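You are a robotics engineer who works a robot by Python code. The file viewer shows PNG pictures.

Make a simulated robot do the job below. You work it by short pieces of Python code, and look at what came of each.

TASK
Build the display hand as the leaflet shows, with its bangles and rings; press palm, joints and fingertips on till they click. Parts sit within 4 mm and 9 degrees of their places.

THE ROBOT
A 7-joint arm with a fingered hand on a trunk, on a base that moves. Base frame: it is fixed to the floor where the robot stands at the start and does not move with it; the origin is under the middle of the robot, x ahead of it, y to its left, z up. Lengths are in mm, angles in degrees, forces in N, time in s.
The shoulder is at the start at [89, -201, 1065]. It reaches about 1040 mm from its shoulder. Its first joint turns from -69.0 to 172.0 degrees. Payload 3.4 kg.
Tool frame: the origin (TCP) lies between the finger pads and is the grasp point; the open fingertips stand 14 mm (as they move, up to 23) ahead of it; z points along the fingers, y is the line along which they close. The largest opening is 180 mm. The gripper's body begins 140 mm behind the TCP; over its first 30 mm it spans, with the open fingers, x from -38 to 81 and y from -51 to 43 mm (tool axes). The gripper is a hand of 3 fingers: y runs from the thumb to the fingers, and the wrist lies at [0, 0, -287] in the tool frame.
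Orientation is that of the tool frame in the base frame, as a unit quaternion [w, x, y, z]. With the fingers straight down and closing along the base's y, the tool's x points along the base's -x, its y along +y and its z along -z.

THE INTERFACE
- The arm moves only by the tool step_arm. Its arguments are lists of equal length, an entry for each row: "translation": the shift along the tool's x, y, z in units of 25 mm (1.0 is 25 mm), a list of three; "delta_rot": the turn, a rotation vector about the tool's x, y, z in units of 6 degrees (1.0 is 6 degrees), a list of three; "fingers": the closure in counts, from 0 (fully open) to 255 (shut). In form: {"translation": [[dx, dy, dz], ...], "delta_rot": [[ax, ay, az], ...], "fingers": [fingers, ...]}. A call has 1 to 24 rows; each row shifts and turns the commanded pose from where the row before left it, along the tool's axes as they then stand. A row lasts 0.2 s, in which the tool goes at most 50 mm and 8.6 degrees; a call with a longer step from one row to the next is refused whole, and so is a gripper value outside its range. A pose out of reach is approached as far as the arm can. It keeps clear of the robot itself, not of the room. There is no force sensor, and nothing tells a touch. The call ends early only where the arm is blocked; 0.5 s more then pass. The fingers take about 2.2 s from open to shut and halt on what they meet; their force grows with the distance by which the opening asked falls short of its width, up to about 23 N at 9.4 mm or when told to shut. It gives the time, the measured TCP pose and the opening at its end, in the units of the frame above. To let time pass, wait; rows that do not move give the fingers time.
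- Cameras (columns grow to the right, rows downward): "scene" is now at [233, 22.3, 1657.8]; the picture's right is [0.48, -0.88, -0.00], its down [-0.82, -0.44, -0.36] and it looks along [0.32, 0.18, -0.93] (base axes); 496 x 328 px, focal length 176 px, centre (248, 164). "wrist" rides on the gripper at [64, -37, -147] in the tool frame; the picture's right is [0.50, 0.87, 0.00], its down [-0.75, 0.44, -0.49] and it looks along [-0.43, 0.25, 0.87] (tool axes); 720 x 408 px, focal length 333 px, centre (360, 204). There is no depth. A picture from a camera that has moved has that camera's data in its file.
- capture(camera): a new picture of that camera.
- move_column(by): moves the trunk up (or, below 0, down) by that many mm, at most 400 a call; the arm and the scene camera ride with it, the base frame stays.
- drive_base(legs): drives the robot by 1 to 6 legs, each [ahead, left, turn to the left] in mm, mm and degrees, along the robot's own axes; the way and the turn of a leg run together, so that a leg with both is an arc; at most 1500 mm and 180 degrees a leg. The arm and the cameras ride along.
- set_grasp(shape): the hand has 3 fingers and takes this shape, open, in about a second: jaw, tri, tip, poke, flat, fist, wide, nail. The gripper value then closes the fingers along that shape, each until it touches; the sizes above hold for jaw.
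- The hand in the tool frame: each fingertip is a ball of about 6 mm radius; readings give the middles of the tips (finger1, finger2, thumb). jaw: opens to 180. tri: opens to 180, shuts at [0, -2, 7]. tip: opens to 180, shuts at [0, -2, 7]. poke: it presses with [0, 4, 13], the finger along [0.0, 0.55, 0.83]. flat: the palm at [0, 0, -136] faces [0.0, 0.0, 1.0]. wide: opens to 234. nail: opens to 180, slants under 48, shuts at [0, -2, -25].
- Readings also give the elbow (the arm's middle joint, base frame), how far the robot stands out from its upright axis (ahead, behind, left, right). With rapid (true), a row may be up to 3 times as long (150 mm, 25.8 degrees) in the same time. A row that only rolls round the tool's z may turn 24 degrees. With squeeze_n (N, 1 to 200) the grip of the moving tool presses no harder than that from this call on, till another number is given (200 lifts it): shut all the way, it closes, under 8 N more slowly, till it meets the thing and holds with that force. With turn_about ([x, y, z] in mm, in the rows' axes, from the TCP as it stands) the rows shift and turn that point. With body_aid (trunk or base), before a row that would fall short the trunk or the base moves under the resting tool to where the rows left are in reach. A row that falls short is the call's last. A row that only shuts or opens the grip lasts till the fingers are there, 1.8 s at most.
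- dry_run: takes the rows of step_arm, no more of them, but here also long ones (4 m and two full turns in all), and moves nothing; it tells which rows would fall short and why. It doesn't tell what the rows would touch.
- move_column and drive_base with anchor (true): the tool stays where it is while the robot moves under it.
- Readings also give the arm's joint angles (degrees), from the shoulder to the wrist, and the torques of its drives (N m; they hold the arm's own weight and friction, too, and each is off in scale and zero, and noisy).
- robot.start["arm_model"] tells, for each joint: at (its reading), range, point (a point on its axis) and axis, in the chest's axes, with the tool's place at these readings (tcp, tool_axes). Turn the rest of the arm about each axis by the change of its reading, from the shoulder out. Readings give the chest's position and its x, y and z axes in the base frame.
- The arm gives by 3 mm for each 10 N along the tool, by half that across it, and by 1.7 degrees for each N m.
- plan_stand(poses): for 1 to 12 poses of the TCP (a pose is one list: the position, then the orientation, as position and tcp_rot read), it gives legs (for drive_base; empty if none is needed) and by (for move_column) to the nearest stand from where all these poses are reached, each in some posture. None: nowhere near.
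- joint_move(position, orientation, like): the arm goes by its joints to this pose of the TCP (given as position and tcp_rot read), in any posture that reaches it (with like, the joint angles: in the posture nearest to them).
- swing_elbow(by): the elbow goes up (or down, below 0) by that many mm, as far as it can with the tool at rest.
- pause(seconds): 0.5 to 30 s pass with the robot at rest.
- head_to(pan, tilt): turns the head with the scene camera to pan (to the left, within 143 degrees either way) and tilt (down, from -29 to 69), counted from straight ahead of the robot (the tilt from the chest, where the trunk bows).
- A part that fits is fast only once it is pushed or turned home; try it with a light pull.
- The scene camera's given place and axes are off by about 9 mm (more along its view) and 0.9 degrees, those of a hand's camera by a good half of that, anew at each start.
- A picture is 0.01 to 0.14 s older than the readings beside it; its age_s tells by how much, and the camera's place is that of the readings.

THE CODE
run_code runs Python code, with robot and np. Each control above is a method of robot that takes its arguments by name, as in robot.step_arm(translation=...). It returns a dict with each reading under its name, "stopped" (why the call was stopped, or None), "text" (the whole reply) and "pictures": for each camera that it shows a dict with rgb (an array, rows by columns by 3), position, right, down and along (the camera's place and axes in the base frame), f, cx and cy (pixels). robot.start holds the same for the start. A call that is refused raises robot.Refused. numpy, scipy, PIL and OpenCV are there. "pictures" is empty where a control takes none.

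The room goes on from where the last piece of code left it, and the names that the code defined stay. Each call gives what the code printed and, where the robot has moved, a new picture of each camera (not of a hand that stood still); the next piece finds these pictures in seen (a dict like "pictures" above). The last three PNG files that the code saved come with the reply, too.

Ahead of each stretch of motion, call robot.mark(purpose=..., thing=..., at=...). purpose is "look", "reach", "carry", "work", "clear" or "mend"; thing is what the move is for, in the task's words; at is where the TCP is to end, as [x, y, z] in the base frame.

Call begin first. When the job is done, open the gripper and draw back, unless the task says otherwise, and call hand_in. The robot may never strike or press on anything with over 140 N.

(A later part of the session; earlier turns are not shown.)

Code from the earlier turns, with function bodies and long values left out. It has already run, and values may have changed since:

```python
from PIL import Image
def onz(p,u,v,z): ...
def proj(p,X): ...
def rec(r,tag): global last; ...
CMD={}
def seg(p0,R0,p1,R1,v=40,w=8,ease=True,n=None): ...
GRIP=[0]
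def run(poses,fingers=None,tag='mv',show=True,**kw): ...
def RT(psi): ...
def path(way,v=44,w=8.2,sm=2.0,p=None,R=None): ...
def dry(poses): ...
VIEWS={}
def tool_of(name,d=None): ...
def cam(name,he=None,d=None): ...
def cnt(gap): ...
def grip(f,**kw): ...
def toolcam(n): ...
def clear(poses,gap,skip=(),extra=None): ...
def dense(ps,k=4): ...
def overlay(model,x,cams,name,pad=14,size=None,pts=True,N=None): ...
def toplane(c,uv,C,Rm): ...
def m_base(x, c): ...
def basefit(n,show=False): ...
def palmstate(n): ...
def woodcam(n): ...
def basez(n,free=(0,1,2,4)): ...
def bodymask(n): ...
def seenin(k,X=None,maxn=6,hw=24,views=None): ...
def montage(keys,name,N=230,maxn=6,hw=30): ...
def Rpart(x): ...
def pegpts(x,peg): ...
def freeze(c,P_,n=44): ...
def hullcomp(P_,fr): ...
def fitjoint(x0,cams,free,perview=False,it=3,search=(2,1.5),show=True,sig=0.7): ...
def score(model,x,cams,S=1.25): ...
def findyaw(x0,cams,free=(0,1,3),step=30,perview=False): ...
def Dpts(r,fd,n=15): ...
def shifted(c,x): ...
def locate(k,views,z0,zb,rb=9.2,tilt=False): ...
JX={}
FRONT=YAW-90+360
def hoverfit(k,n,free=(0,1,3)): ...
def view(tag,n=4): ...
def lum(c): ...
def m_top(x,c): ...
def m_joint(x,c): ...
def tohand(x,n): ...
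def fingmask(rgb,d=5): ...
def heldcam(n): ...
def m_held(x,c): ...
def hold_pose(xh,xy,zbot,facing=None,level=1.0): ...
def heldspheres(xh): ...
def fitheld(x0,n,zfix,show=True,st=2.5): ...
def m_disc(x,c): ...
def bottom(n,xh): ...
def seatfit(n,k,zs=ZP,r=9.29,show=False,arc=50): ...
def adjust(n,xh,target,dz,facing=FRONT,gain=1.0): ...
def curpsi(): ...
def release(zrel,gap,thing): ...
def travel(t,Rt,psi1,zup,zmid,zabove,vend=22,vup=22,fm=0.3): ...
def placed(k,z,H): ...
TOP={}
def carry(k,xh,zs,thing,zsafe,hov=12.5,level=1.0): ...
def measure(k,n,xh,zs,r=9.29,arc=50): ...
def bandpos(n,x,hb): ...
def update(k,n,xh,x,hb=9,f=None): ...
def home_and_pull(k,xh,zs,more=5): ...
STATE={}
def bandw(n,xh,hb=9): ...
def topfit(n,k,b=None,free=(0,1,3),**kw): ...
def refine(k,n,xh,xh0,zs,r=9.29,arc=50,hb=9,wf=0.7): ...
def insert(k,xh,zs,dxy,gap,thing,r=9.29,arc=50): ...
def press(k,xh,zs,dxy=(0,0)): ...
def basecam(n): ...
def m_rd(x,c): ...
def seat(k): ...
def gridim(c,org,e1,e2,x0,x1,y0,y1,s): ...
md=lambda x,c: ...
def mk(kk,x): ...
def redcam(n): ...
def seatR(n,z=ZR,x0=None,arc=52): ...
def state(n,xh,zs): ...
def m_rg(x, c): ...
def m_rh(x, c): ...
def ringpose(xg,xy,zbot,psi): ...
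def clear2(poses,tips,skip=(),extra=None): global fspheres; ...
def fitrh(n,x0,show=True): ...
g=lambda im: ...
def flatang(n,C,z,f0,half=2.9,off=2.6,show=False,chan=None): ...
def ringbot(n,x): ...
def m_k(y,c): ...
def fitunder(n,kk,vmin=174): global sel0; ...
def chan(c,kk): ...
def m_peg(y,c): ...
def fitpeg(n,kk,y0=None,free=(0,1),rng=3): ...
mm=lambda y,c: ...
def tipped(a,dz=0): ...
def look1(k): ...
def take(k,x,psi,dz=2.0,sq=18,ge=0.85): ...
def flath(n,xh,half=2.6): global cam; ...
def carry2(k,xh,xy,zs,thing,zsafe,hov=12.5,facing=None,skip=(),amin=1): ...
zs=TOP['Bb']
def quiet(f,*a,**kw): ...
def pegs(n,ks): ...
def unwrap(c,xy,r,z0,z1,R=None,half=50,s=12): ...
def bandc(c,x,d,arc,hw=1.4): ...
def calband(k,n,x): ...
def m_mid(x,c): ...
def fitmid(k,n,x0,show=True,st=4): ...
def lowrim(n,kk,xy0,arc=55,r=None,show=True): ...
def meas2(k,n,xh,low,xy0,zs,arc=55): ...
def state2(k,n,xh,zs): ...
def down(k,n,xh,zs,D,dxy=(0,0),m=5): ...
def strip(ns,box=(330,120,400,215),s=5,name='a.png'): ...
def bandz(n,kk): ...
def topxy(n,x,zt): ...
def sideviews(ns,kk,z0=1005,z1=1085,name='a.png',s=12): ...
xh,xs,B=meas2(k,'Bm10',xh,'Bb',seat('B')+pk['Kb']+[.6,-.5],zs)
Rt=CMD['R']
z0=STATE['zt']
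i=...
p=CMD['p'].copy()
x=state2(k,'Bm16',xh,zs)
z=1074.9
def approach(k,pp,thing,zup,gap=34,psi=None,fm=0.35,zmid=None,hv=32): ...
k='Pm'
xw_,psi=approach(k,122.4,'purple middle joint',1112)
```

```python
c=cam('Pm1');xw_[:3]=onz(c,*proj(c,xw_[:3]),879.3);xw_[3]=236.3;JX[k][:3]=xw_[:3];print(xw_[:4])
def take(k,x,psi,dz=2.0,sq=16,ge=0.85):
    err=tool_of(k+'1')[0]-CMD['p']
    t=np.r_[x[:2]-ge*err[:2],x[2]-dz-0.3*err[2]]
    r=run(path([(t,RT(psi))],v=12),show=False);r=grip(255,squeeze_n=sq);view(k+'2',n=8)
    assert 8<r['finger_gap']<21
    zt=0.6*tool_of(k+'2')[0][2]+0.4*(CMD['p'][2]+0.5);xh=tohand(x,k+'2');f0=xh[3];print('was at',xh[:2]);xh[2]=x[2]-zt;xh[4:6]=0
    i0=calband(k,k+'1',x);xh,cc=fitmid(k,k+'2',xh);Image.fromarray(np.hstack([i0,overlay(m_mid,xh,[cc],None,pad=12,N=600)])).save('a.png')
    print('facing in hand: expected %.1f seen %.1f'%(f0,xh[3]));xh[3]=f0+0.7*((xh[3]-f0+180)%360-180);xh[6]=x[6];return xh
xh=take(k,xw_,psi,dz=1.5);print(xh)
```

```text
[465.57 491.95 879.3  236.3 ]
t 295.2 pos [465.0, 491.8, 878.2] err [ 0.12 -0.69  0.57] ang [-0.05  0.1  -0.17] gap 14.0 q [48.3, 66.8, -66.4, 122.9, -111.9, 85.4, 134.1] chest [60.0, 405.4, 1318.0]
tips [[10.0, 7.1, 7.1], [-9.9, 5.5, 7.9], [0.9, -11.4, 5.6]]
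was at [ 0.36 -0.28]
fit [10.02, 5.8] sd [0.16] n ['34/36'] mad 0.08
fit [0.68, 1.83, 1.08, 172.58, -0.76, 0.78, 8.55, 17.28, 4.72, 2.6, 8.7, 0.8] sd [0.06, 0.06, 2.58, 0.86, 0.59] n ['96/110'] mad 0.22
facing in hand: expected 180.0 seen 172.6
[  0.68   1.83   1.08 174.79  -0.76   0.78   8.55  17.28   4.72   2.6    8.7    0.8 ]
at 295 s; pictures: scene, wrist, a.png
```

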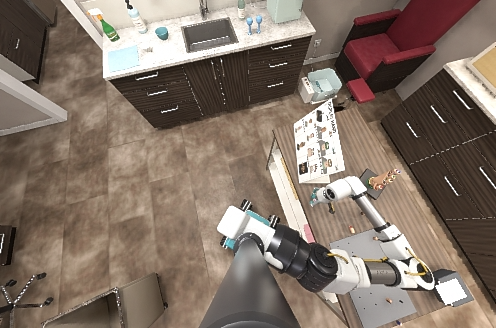

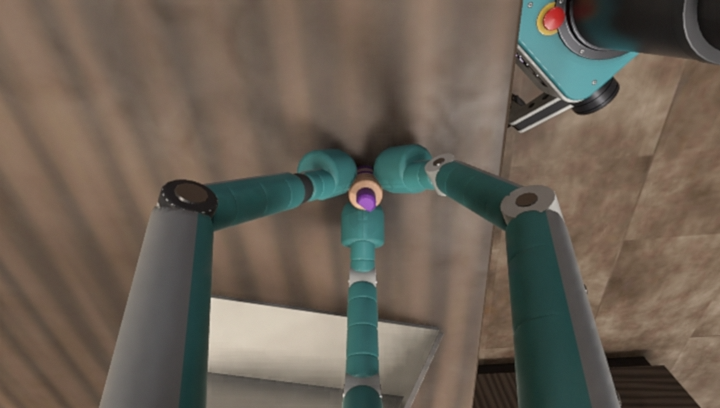

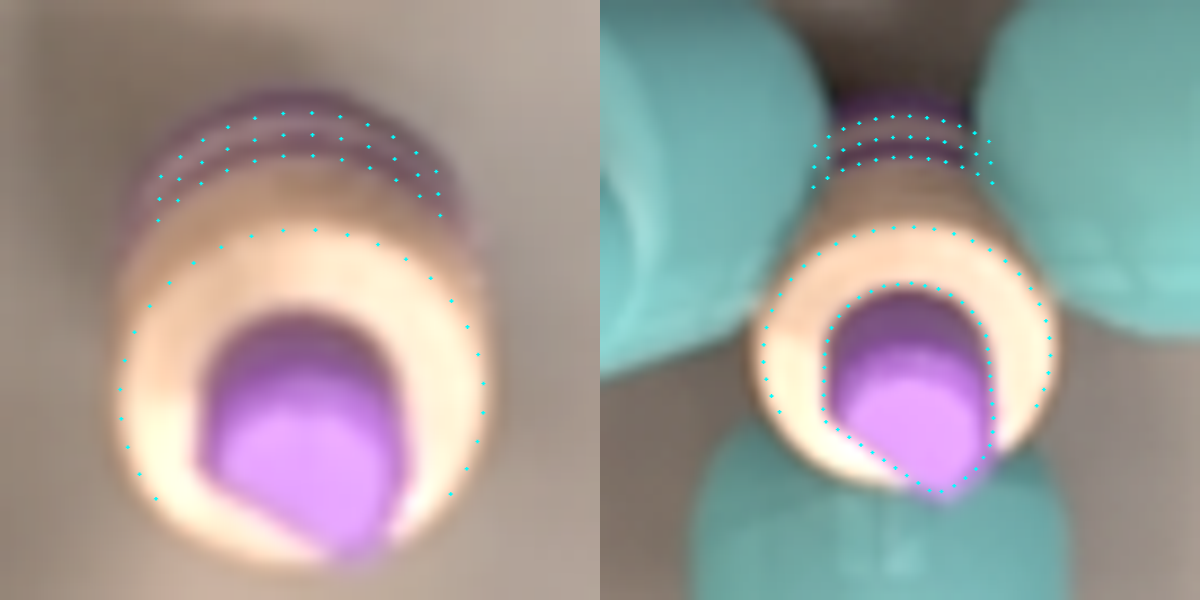

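```python
TOP['Pb']=1044.0;zs=TOP['Pb'];xh[3]=174.0
carry2(k,xh,seat('P')+[1.3,2.6],zs,'purple middle joint',1097,hov=13,facing=300.5,skip=['Pb'],amin=0.5)
print(pegs('Pm3',['Gb','Kb','Bm']));xh,xs,B=meas2(k,'Pm3',xh,'Pb',seat('P')+[1.4,1.7],zs,arc=45)
```

```text
psi 126.5 20 every row is in reach [((5.3, 71), 'Bm'), ((12.2, 22), 'leaf'), ((12.2, 75), 'Bb')] [((5.3, 0), 'Bm'), ((5.9, 0), 'Bb'), ((25.3, 0), 'Gb')]
t 300.3 pos [869.0, 521.5, 1072.9] err [-0.42 -0.64 -0.26] ang [ 0.13 -0.21 -0.09] gap 14.7 q [83.1, 50.0, -59.4, 41.8, -111.8, 102.9, -1.5] chest [61.6, 406.3, 1317.9]
{'Gb': array([0.87, 1.31]), 'Kb': array([-1.27,  0.54]), 'Bm': array([-1.14,  1.32])}
in hand [  0.25   1.86   1.08 179.78  -1.29  -0.71] | bottom [ 867.32  520.79 1057.03] facing 306.3 tilt [ 0.2 -1.7] | rim [867.62 521.12] prior [867.66 520.7 ] | offset [0.3  0.33] [ 0.35 -0.1 ] gap 13.0 | base [-0.35  0.8  -0.95] err [-0.4 -0.9  0. ]
at 300 s; pictures: scene, wrist, a.png
```

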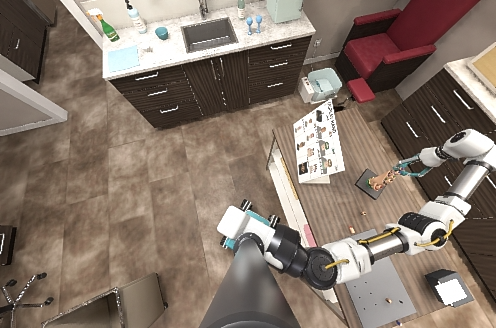

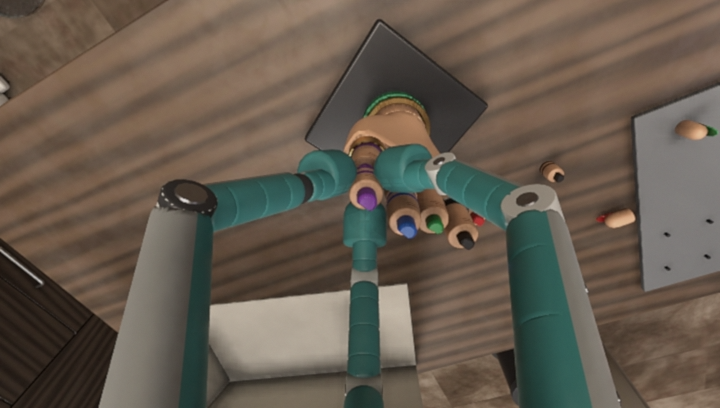

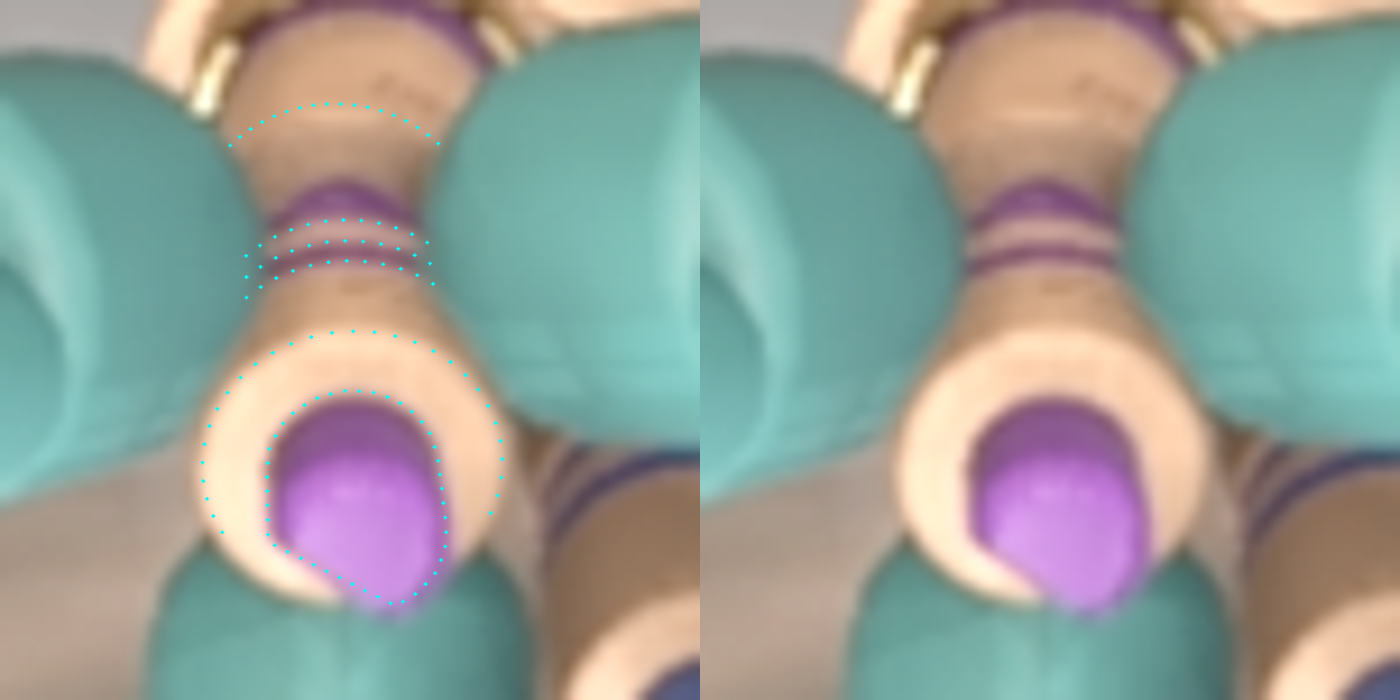

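```python
CH={'P':[0,1,-1],'B':[1,0,-1],'G':[1,-1,0],'K':[1,0,0],'R':[-.6,1,0]}
def flath(n,xh,kk,half=2.6):
    global cam
    c0=cam;tc=toolcam(n);cam=lambda n:tc
    try:return flatang(n,(xh[:3]+Rpart(xh)@[0,0,8.2]),xh[2]+8.2,xh[3],half,chan=CH[kk[0]])
    finally:cam=c0
for n in['Pm2','Pm3']:
    x,_=fitmid(k,n,xh,show=False);print(n,x[3],[flath(n,x,k,h) for h in(2.2,2.6,3)])
print(flatang('Pm1',xw_,xw_[2]+8.2,236,2.6,chan=CH['P']),'Pb',[flatang(n,seat('P')+pegs(n,['Pb'])['Pb'],TOP['Pb']+8.2,300,2.6,chan=CH['P']) for n in['gr4','gr8','Bm3','Bm17']])
print('Bm',flatang('Pm3',seat('B')+[-1.1,1.3],TOP['Bm']+8.2,302,2.6,chan=CH['B']),flatang('Bm17',seat('B')+[0,1.4],TOP['Bm']+8.2,302,2.6,chan=CH['B']))
```

```text
Pm2 172.5680951255077 [(np.float64(169.6), np.float64(-2.54), 0.038), (np.float64(170.5), np.float64(-2.55), 0.047), (np.float64(170.2), np.float64(-2.54), 0.042)]
Pm3 179.60468149860193 [(np.float64(171.1), np.float64(-2.89), 0.04), (np.float64(171.6), np.float64(-2.88), 0.058), (np.float64(171.9), np.float64(-2.85), 0.061)]
(np.float64(233.1), np.float64(-2.51), 0.06) Pb [(np.float64(302.5), np.float64(-2.49), 0.058), (np.float64(305.7), np.float64(-2.67), 0.139), (np.float64(329.8), np.float64(-1.65), 0.27), (np.float64(336.4), np.float64(-2.83), 1.551)]
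Bm (np.float64(292.3), np.float64(-2.61), 0.071) (np.float64(298.8), np.float64(-2.38), 0.028)
at 300 s; pictures: none, as the robot has not moved
```

```python
xh[3]=173.5
robot.mark(purpose='work',thing='purple middle joint',at=[float(CMD['p'][0]),float(CMD['p'][1]),float(CMD['p'][2]-13)])
x=down(k,'Pm4',xh,zs,11.5,(.3,0));strip(['Pm3','Pm4'],s=8)
```

```text
Pm4 tool z 1064.72 give 3.06 (read 3.0) err [-0.9 -2.1] | in hand dxy [ 0.39 -0.08] slip 0.56 | facing 306.5 tilt [ 0.3 -0.7] | gap 5.08 | tq [19.44, 2.32, 6.26, 1.65]
at 302 s; pictures: scene, wrist, a.png
```

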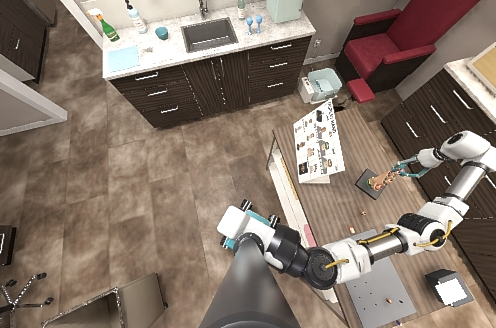

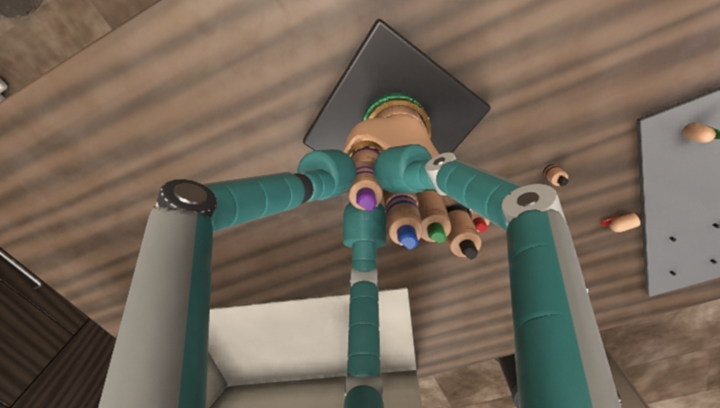

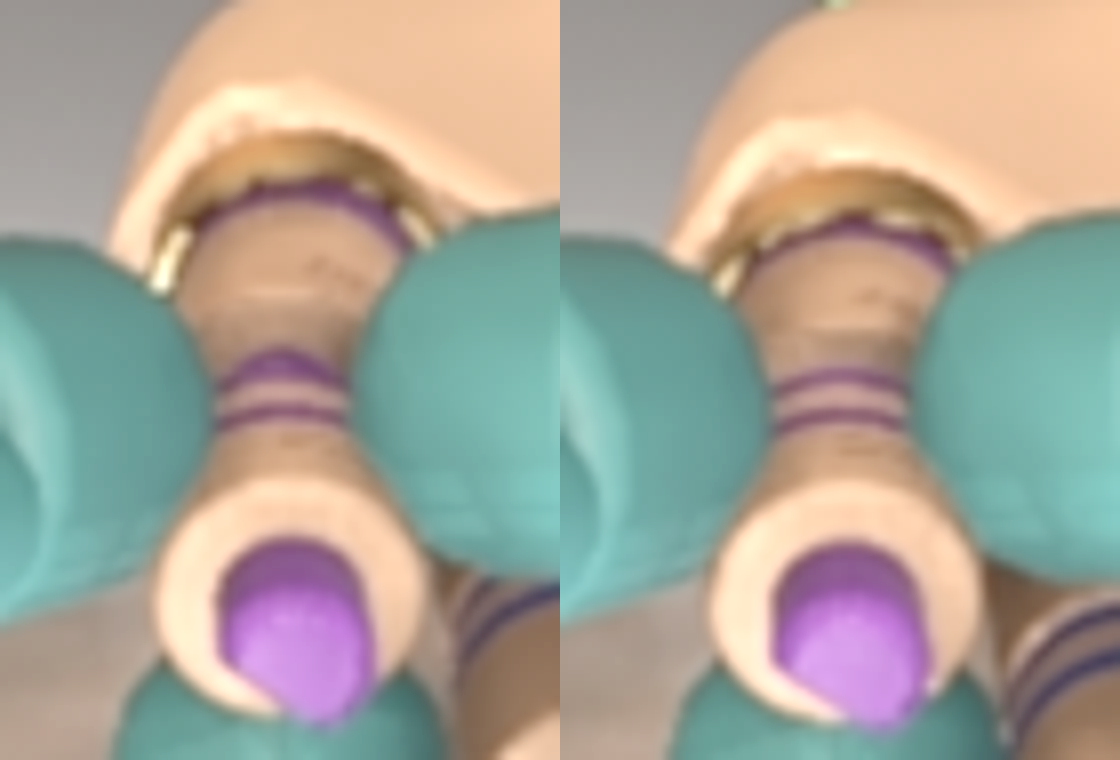

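```python
def home(k,xh,zs,x,n4,give=11.5,gain=0.8,pull=1.4,aim=(0,0)):
    off=topxy(n4,x,STATE['zt']+xh[2]+STATE['slip'])-seat(k)-aim;print('top offset',off.round(2))
    D=STATE['gap']+1.4-STATE['give']+give;x=down(k,k+'5',xh,zs,D,-gain*off,m=6)
    z=STATE['zt']+0.135*STATE['give'];p=CMD['p'].copy();Rt=CMD['R']
    run([(np.r_[p[:2],zz],Rt) for zz in(z-6,z-2,z+pull+.25)],show=False);view(k+'6',n=12);x=state2(k,k+'6',xh,zs)
    print('neutral',round(z,2),'top offset',(topxy(k+'6',x,zs+xh[7])-seat(k)).round(2));return z,x
z,x=home(k,xh,zs,x,'Pm4');sideviews(['Pm3','Pm4','Pm5','Pm6'],'P',1010,1075)
```

```text
top offset [1.08 0.45]
Pm5 tool z 1056.22 give 9.48 (read 9.4) err [-2.2 -1.5] | in hand dxy [1.2  0.15] slip 2.06 | facing 298.0 tilt [0.  2.4] | gap -1.91 | tq [12.66, 2.52, 3.18, 1.0]
Pm6 tool z 1058.39 give -0.76 (read -1.8) err [-2.2 -1.2] | in hand dxy [ 0.96 -0.25] slip 1.29 | facing 303.7 tilt [0.5 1.4] | gap -0.51 | tq [24.14, 5.62, 8.83, 2.64]
neutral 1057.5 top offset [-0.17  0.28]
at 304 s; pictures: scene, wrist, a.png
```

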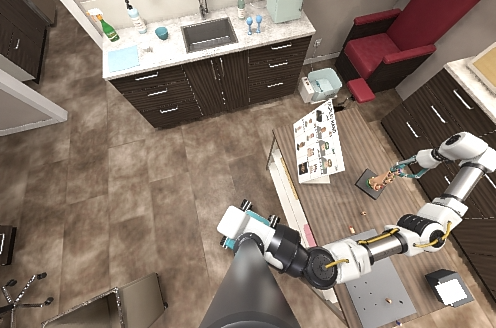

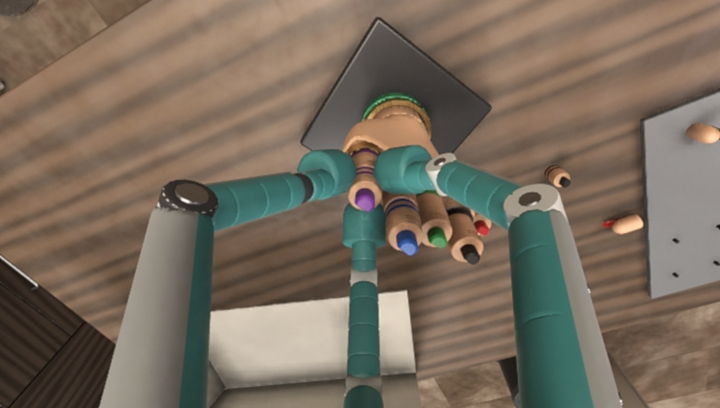

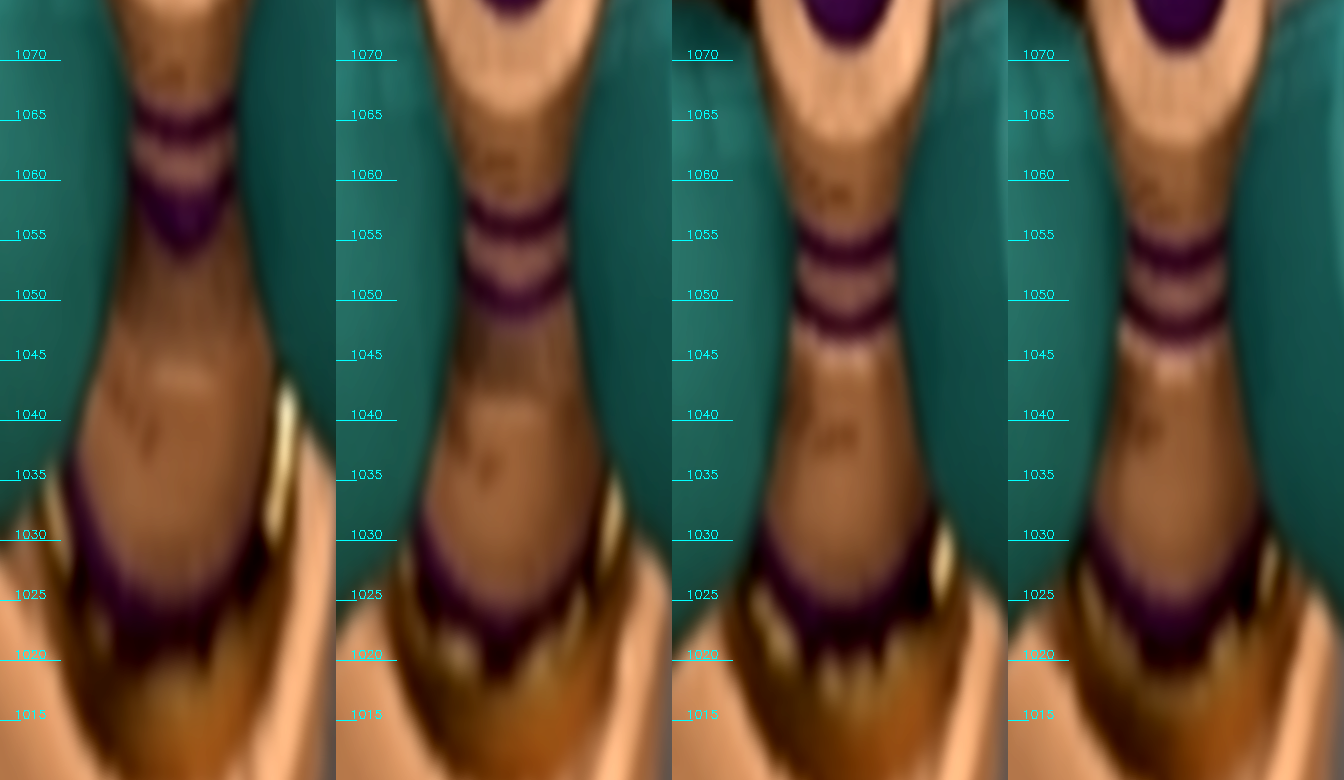

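```python
release(z+.3,34,'purple middle joint');TOP['Pb']=1043.6;placed('Pm',1043.6,17.3)
k='Gm';xw_,psi=approach(k,62.4,'green middle joint',1112,fm=.3)
```

```text
psi -10.9 24 every row is in reach [((7.7, 0), 'Pm'), ((8.0, 4), 'Bm'), ((9.1, 0), 'Bb')] [((48.5, 0), 'Gt'), ((121.5, 1), 'cal'), ((155.2, 0), 'Rt')]
t 311.6 pos [770.0, 128.9, 919.8] err [-0.94 -1.6   0.48] ang [ 0.24  0.09 -0.11] gap 34.0 q [50.0, 102.8, -79.0, 77.2, -74.3, 64.1, 119.6] chest [62.2, 402.4, 1317.7]
fit [771.27, 131.34, 887.32, 220.58, 0.0, 0.0, 8.55, 24.8, 4.72, 2.6, 8.7, 0.8] sd [0.09, 0.06, 3.29] n ['97/98'] mad 0.25
prior [770.94 130.5  887.32 229.09] err [-0.41 -1.69  0.27] (np.float64(230.0), np.float64(-2.85), 0.042)
at 312 s; pictures: scene, wrist, a.png
```

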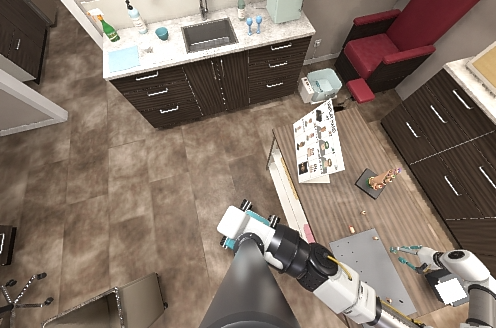

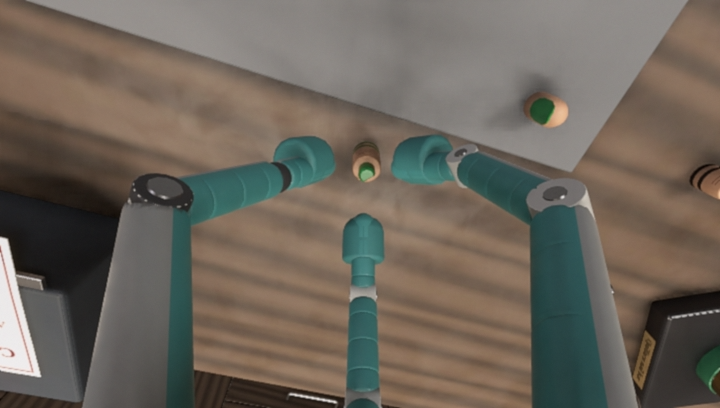

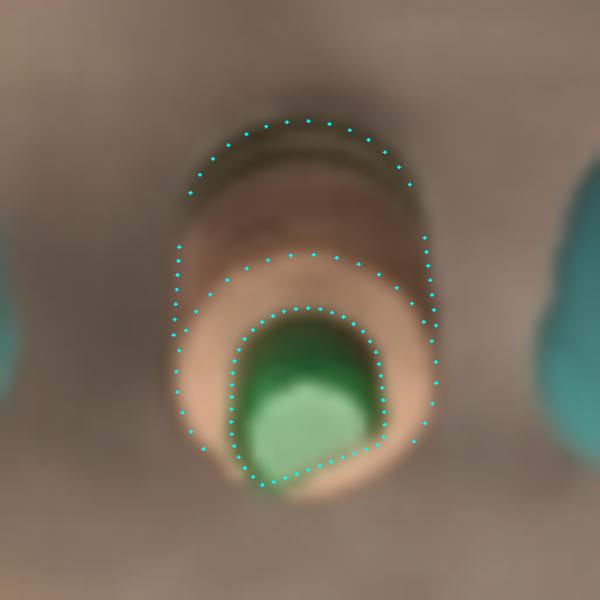

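```python
print(flatang('Gm1',xw_,xw_[2]+8.2,229,2.6,chan=CH['G']));xw_[3]=229.5
xh=take(k,xw_,psi,dz=2.0,sq=21);print(xh,[flath('Gm2',xh,k,h) for h in(2.2,2.6,3)])
```

```text
(np.float64(229.6), np.float64(-2.6), 0.06)
t 314.5 pos [770.8, 132.0, 884.6] err [-0.83 -0.77 -0.64] ang [ 0.23 -0.02 -0.11] gap 12.6 q [48.4, 100.1, -81.6, 75.1, -73.1, 60.0, 119.0] chest [62.2, 402.5, 1317.7]
tips [[12.2, 7.0, 7.3], [-11.3, 6.1, 7.1], [0.4, -9.0, 5.3]]
was at [ 0.21 -0.05]
fit [17.71, 5.8] sd [0.2] n ['31/36'] mad 0.09
fit [0.07, 3.83, 2.09, -118.17, -3.17, 0.65, 8.55, 24.8, 4.72, 2.6, 8.7, 0.8] sd [0.05, 0.05, 3.09, 0.53, 0.39] n ['92/110'] mad 0.14
facing in hand: expected -119.5 seen -118.2
[   0.07    3.83    2.09 -118.57   -3.17    0.65    8.55   24.8     4.72    2.6     8.7     0.8 ] [(np.float64(-112.6), np.float64(-2.31), 0.128), (np.float64(-111.5), np.float64(-2.34), 0.154), (np.float64(-110.6), np.float64(-2.37), 0.165)]
at 314 s; pictures: scene, wrist, a.png
```

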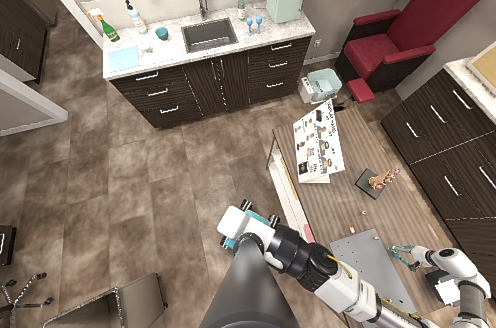

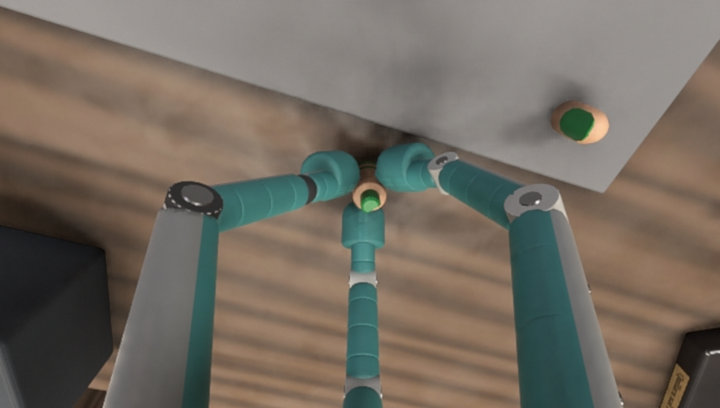

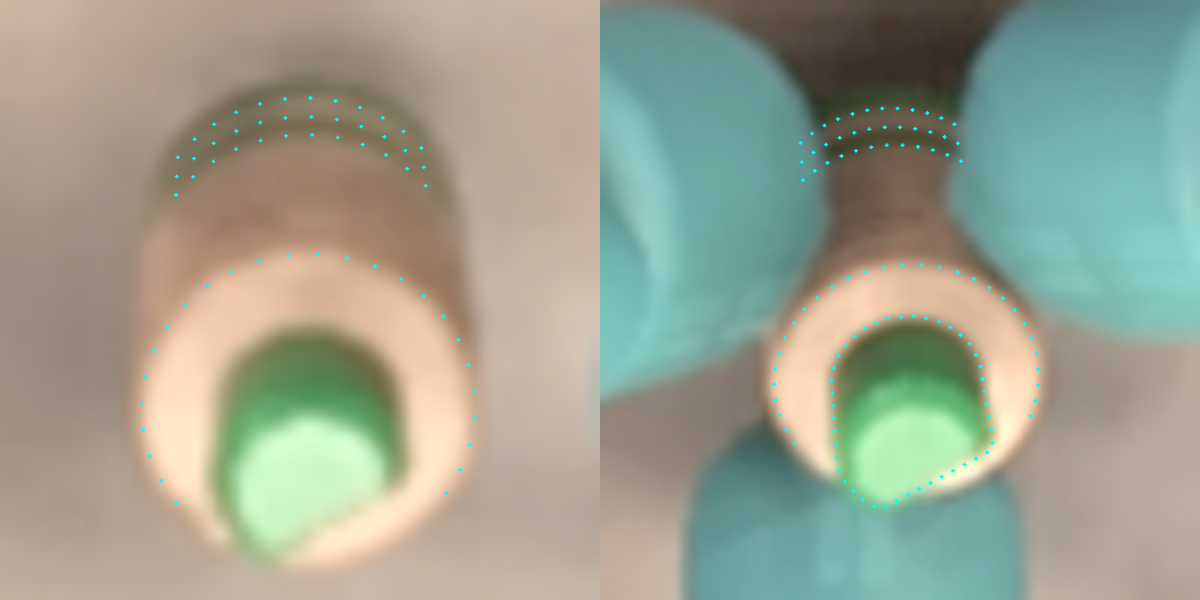

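```python
TOP['Gb']=1056.0;zs=TOP['Gb'];xh[3]=-116.5
carry2(k,xh,seat('G')+[1.1,2.0],zs,'green middle joint',1092,hov=13,facing=306,skip=['Gb'],amin=0.5)
print(pegs('Gm3',['Pm','Kb','Bm']));xh,xs,B=meas2(k,'Gm3',xh,'Gb',seat('G')+[1.1,1.0],zs,arc=45);print([flath('Gm3',xh,k,h) for h in(2.2,2.6,3)],last['fingertips'])
```

```text
psi 62.5 17 every row is in reach [((5.4, 63), 'Bm'), ((14.8, 63), 'Bb'), ((18.9, 63), 'Kb')] [((-0.1, 0), 'Bm'), ((7.0, 0), 'Kb'), ((9.6, 0), 'Bb')]
t 319.2 pos [830.2, 490.0, 1091.4] err [ 0.3  -3.39 -0.1 ] ang [ 0.01  0.07 -0.08] gap 12.1 q [78.1, 58.0, -54.4, 56.2, -107.0, 107.1, 68.5] chest [62.5, 406.5, 1318.5]
{'Pm': array([1.43, 1.03]), 'Kb': array([0.35, 0.38]), 'Bm': array([0.69, 1.3 ])}
in hand [  -0.21    4.5     2.09 -118.89   -3.19    0.2 ] | bottom [ 826.58  492.38 1068.85] facing 303.5 tilt [-0.1 -0.4] | rim [827.12 493.29] prior [826.63 494.14] | offset [0.54 0.9 ] [0.05 1.76] gap 12.8 | base [ 0.2  -0.61  0.72] err [ 0.6 -3.  -0.2]
[(np.float64(-112.8), np.float64(-2.34), 0.08), (np.float64(-112.3), np.float64(-2.36), 0.096), (np.float64(-112.4), np.float64(-2.38), 0.096)] [[12.0, 7.4, 7.0], [-11.3, 6.1, 7.1], [1.3, -7.9, 6.0]]
at 319 s; pictures: scene, wrist, a.png
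```

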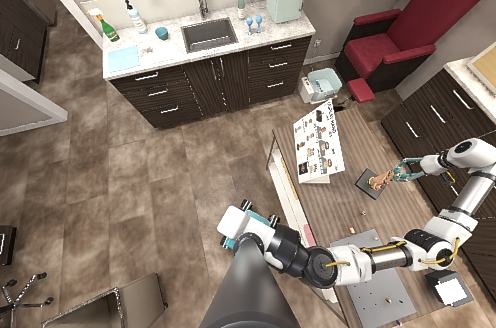

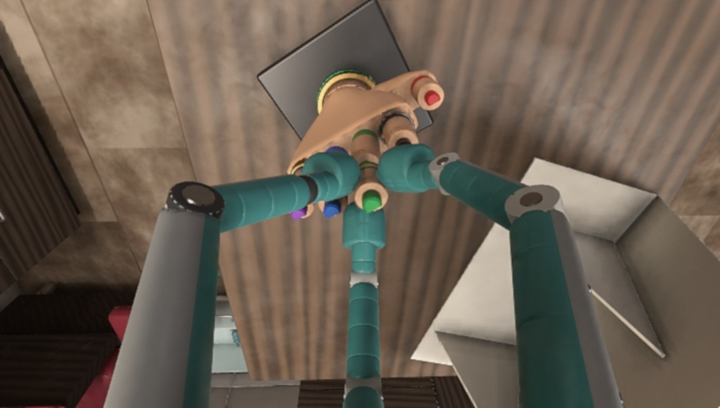

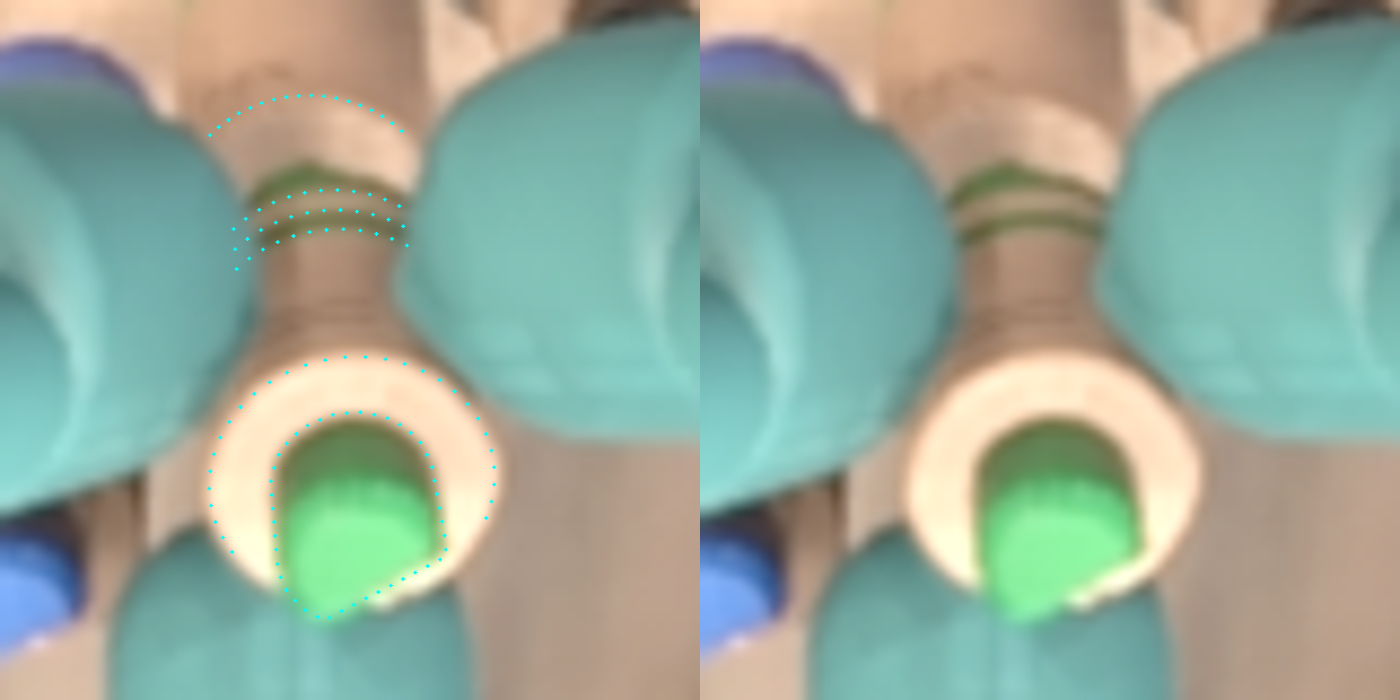

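```python
xh[3]=-114.5;print(bottom('Gm3',xh))
t,Rt=adjust('Gm3',xh,B[:2]+[.55,.5],-2.5,facing=305.3,gain=1);print(t-CMD['p'])
robot.mark(purpose='work',thing='green middle joint',at=[float(t[0]),float(t[1]),float(t[2]-10.5)])
r=run(seg(CMD['p'],CMD['R'],t,Rt,n=2));view('Gm3b',n=12);f_=xh[3]
xh,xs,B=meas2(k,'Gm3b',xh,'Gb',seat('G')+[1.5,.3],zs,arc=45);xh[3]=f_
```

```text
(array([ 826.58,  492.38, 1068.85]), np.float64(307.9031739725091), array([-0.11, -0.37]))
[ 0.5   0.47 -2.5 ]
t 319.9 pos [831.6, 492.4, 1088.6] err [ 1.2  -1.46 -0.4 ] ang [-0.1   0.28  0.12] gap 12.1 q [78.0, 57.7, -54.4, 55.8, -107.3, 107.2, 70.9] chest [62.6, 406.6, 1318.5]
in hand [  -0.2     4.53    2.09 -117.26   -3.32    0.19] | bottom [ 827.44  494.04 1066.39] facing 302.7 tilt [0.  0.2] | rim [829.23 493.92] prior [827.03 493.44] | offset [ 1.79 -0.12] [-0.41 -0.6 ] gap 10.4 | base [1.29 0.49 0.45] err [ 1.  -1.8 -0.2]
at 320 s; pictures: scene, wrist, a.png
```

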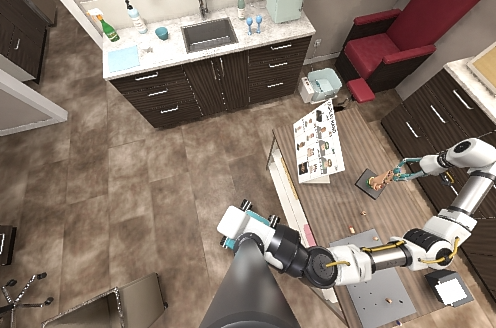

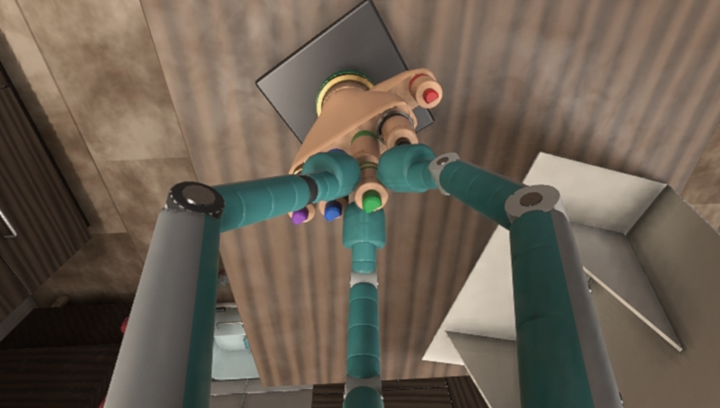

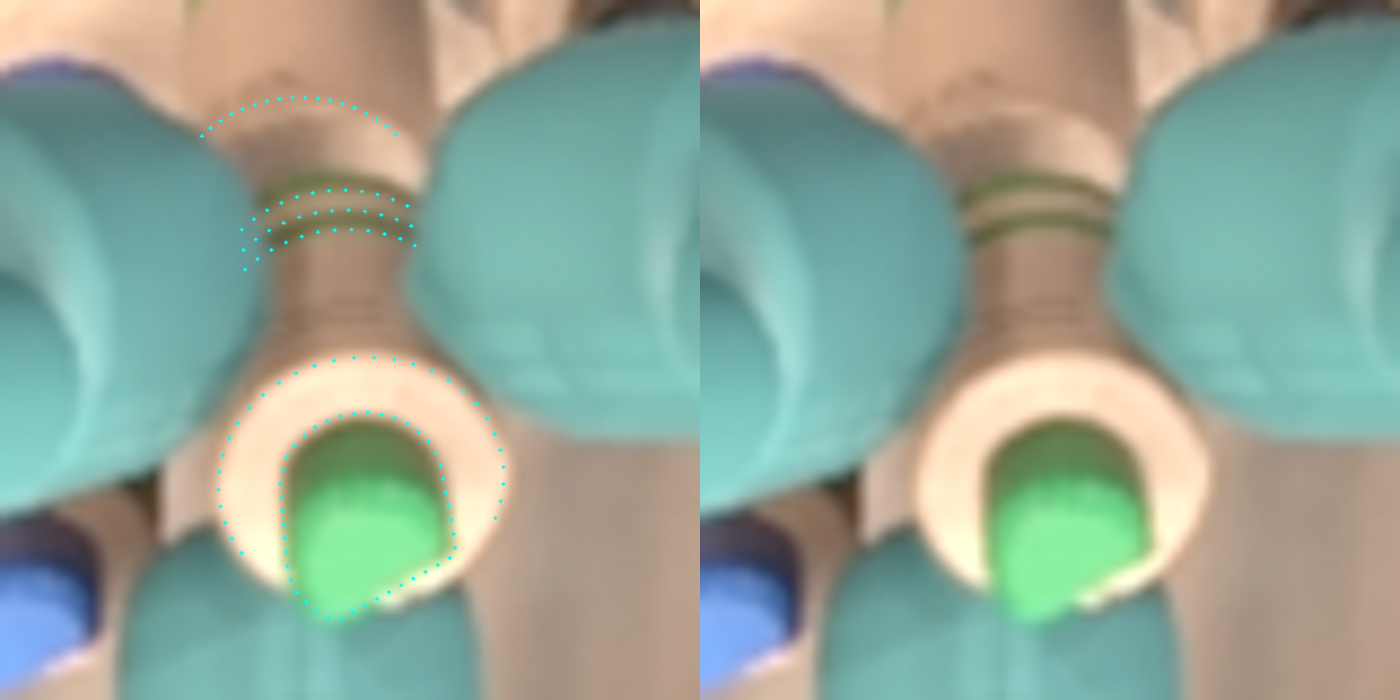

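```python
x=down(k,'Gm4',xh,zs,8.5,(1.25,-.1));strip(['Gm3b','Gm4'],box=(310,120,400,225),s=7);print(pegs('Gm4',['Pm','Bm']),pegs('Gm3b',['Pm','Bm']))
```

```text
Gm4 tool z 1083.20 give 2.70 (read 3.6) err [-0.2 -1.3] | in hand dxy [-0.3   0.75] slip 0.30 | facing 302.7 tilt [-0.5 -1. ] | gap 4.80 | tq [16.65, 4.4, 6.49, 1.16]
{'Pm': array([2.23, 1.95]), 'Bm': array([1.47, 2.5 ])} {'Pm': array([3.21, 5.28]), 'Bm': array([1.7 , 2.53])}
at 321 s; pictures: scene, wrist, a.png
```

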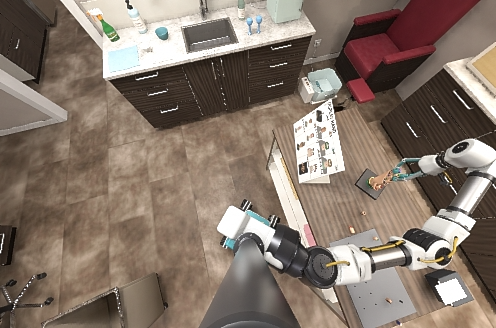

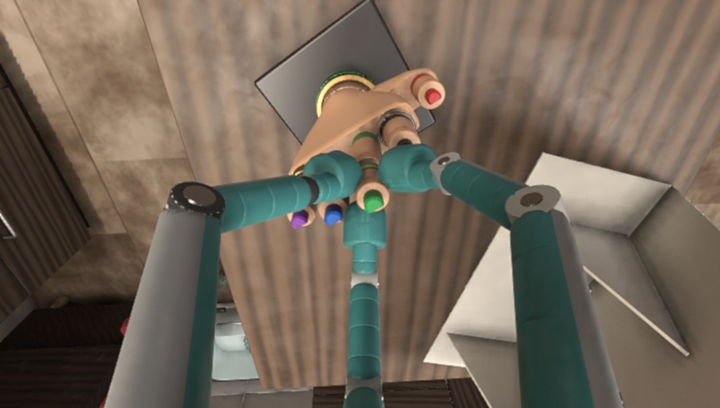

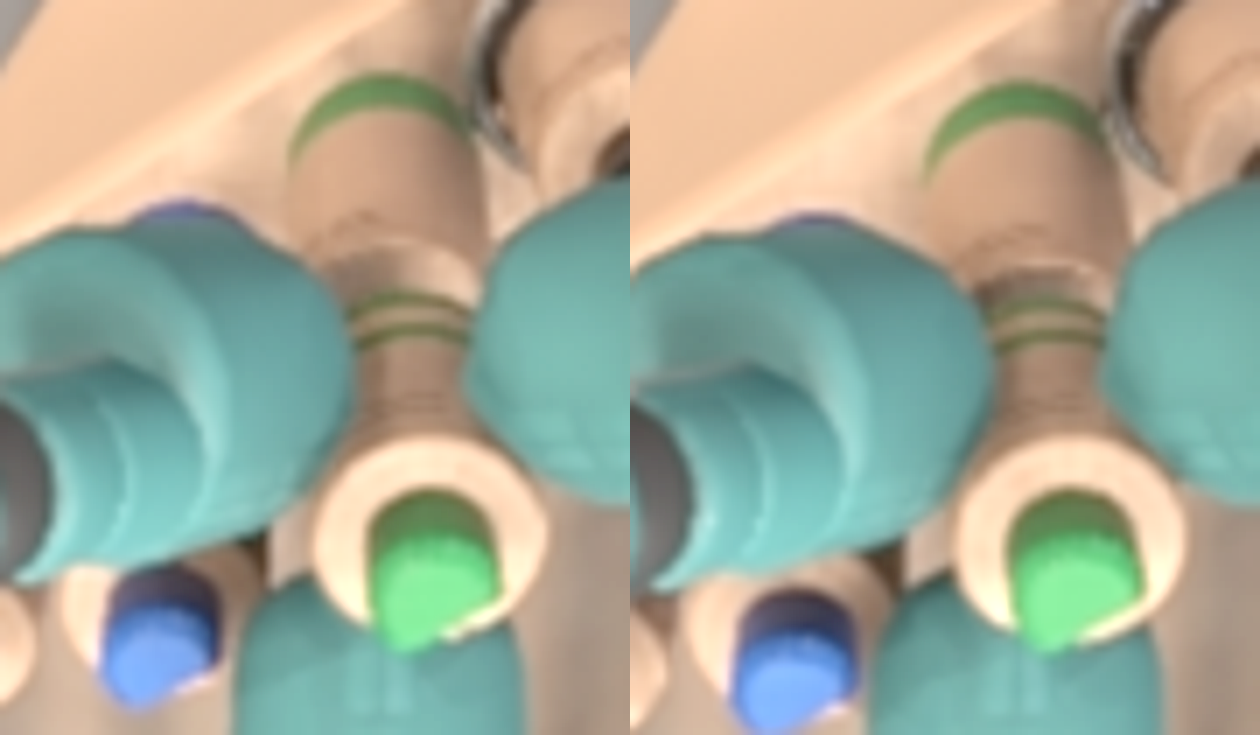

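```python
off=topxy('Gm4',x,STATE['zt']+xh[2]+STATE['slip'])-seat(k);print('top offset',off.round(2))
x=down(k,'Gm5',xh,zs,STATE['gap']+1.4-STATE['give']+11,-0.7*off,m=6);print(bandz('Gm5','Gb'),topxy('Gm5',x,zs+xh[7])-seat(k),pegs('Gm5',['Bm']))
x=down(k,'Gm5b',xh,zs,9,(.4,-.4),m=3);print(bandz('Gm5b','Gb'),topxy('Gm5b',x,zs+xh[7])-seat(k),pegs('Gm5b',['Bm']))
if STATE['slip']<5.5:
    x=down(k,'Gm5c',xh,zs,9,(.4,-.4),m=3);print(bandz('Gm5c','Gb'),topxy('Gm5c',x,zs+xh[7])-seat(k),pegs('Gm5c',['Bm']))
sideviews([n for n in['Gm4','Gm5','Gm5b','Gm5c'] if n in VIEWS],'G',1010,1090)
```

```text
top offset [0.29 1.52]
Gm5 tool z 1076.48 give 10.47 (read 11.1) err [-0.9 -1.4] | in hand dxy [0.34 1.22] slip 1.75 | facing 301.0 tilt [-1. -0.] | gap -0.48 | tq [8.4, 2.21, 0.86, 0.08]
[-0.34  0.03  9.58] [-1.03 -0.1 ] {'Bm': array([1.35, 2.3 ])}
Gm5b tool z 1075.28 give 18.28 (read 18.6) err [-1.2 -0.9] | in hand dxy [0.86 1.82] slip 3.14 | facing 301.1 tilt [-1.4  0.4] | gap -0.28 | tq [1.74, 0.61, -2.81, -1.03]
[0.1  0.12 9.81] [-0.54  0.12] {'Bm': array([1.31, 2.1 ])}
Gm5c tool z 1073.45 give 25.44 (read 26.1) err [-2.1 -0.4] | in hand dxy [1.58 2.31] slip 4.68 | facing 297.5 tilt [-1.4  0.2] | gap -0.57 | tq [-6.23, -0.85, -8.06, -1.69]
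[-0.16  0.12  9.82] [-1.05 -0.19] {'Bm': array([1.16, 2.53])}
at 325 s; pictures: scene, wrist, a.png
```

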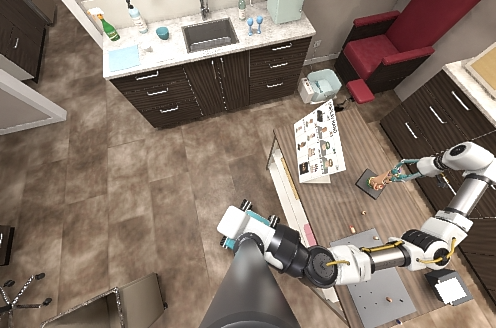

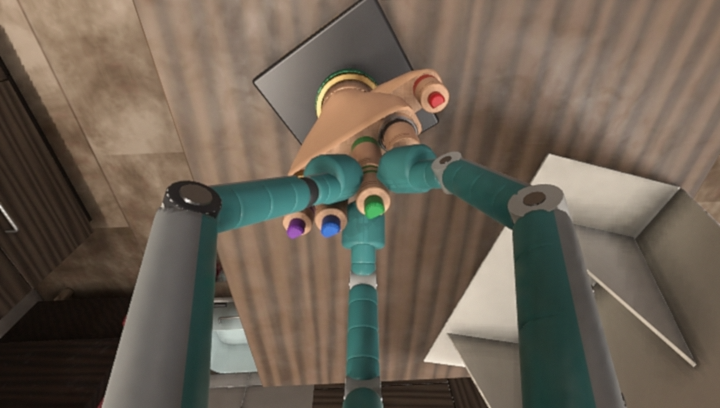

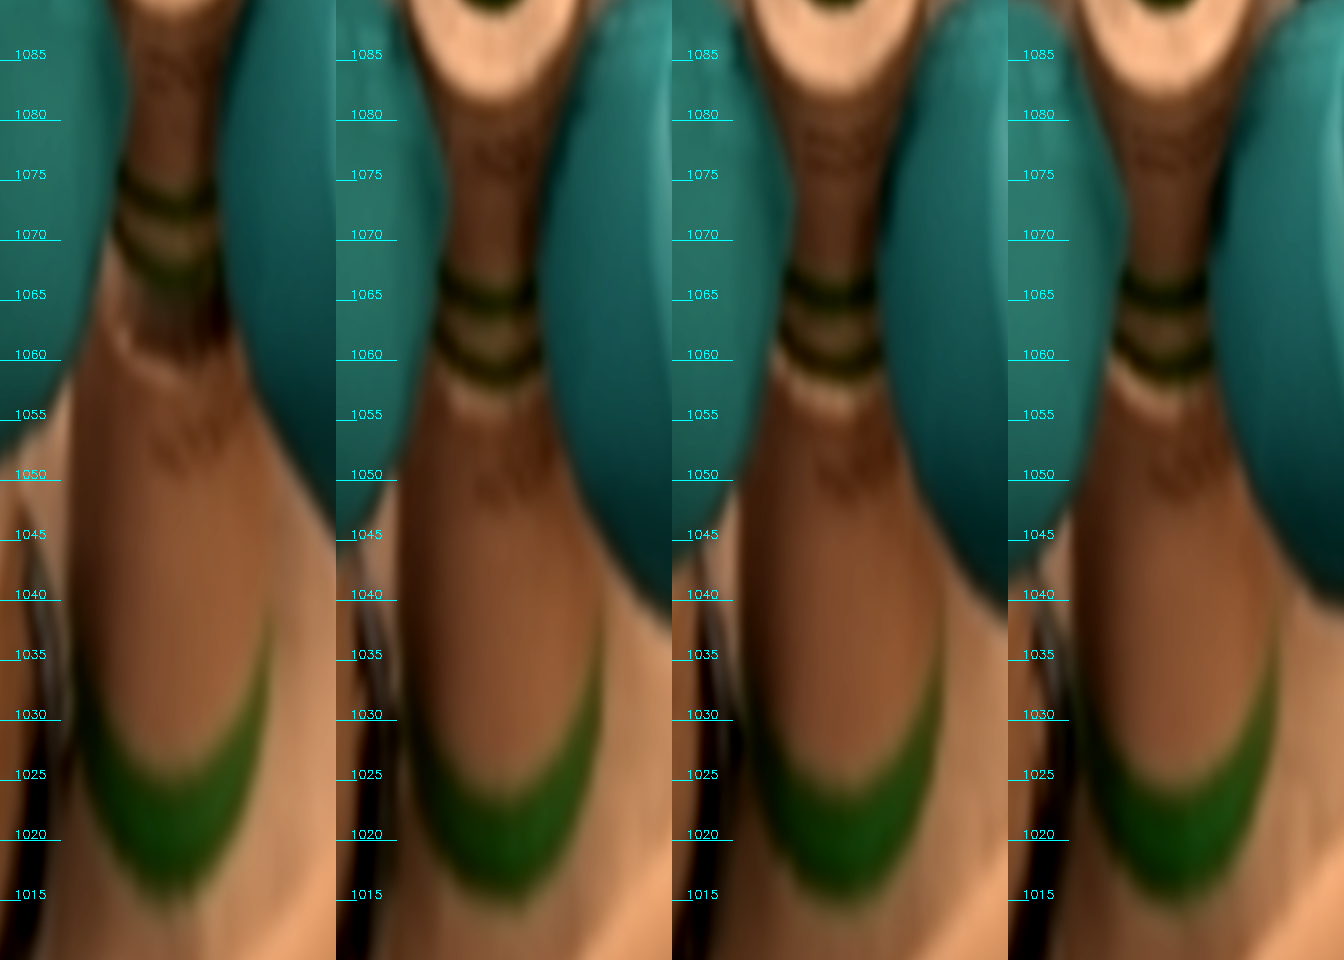

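```python
p=CMD['p'].copy();Rt=CMD['R'];p[:2]+=[-.6,.6]
run([(np.r_[p[:2],zz],Rt) for zz in(1056,1065,1072,1076,1078)],show=False);view('Gm6_0',n=12);x=state2(k,'Gm6_0',xh,zs);print('     band',bandz('Gm6_0','Gb'),topxy('Gm6_0',x,zs+xh[7])-seat(k))
z0=STATE['zt'];g0=STATE['give']
for i in range(1,4):
    x=down(k,f'Gm6_{i}',xh,zs,-1.6,m=1);print('     band',bandz(f'Gm6_{i}','Gb'),'top',topxy(f'Gm6_{i}',x,zs+xh[7])-seat(k))
    if STATE['zt']-z0>-0.2*(STATE['give']-g0)+1.0 or STATE['give']<-4.0:break
sideviews(['Gm5c','Gm6_0',f'Gm6_{i-1}',f'Gm6_{i}'],'G',1010,1090)
```

```text
Gm6_0 tool z 1077.47 give -0.53 (read 0.4) err [-0.6 -2.1] | in hand dxy [0.38 1.11] slip 1.70 | facing 306.4 tilt [0.4 0.6] | gap 0.46 | tq [20.92, 7.98, 10.25, 2.38]
     band [0.15 0.24 9.35] [0.65 0.14]
Gm6_1 tool z 1077.52 give -2.08 (read -1.2) err [-0.6 -2.1] | in hand dxy [0.22 1.37] slip 1.72 | facing 300.8 tilt [-0.3  0.5] | gap 0.53 | tq [22.57, 7.98, 10.45, 2.53]
     band [-0.    0.32  9.45] top [0.18 0.29]
Gm6_2 tool z 1078.54 give -2.66 (read -3.0) err [ 0.2 -2.4] | in hand dxy [0.17 1.38] slip 1.65 | facing 302.8 tilt [-1.2  0.6] | gap 1.49 | tq [23.38, 7.97, 11.22, 2.98]
     band [-0.05  0.25  9.55] top [0.28 0.3 ]
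Gm6_3 tool z 1079.97 give -2.83 (read -2.7) err [ 0.3 -1.7] | in hand dxy [0.17 1.4 ] slip 1.68 | facing 303.2 tilt [-1.   0.7] | gap 2.95 | tq [23.57, 6.34, 10.96, 2.38]
     band [ 0.2   0.17 10.95] top [0.82 1.33]
at 328 s; pictures: scene, wrist, a.png
```

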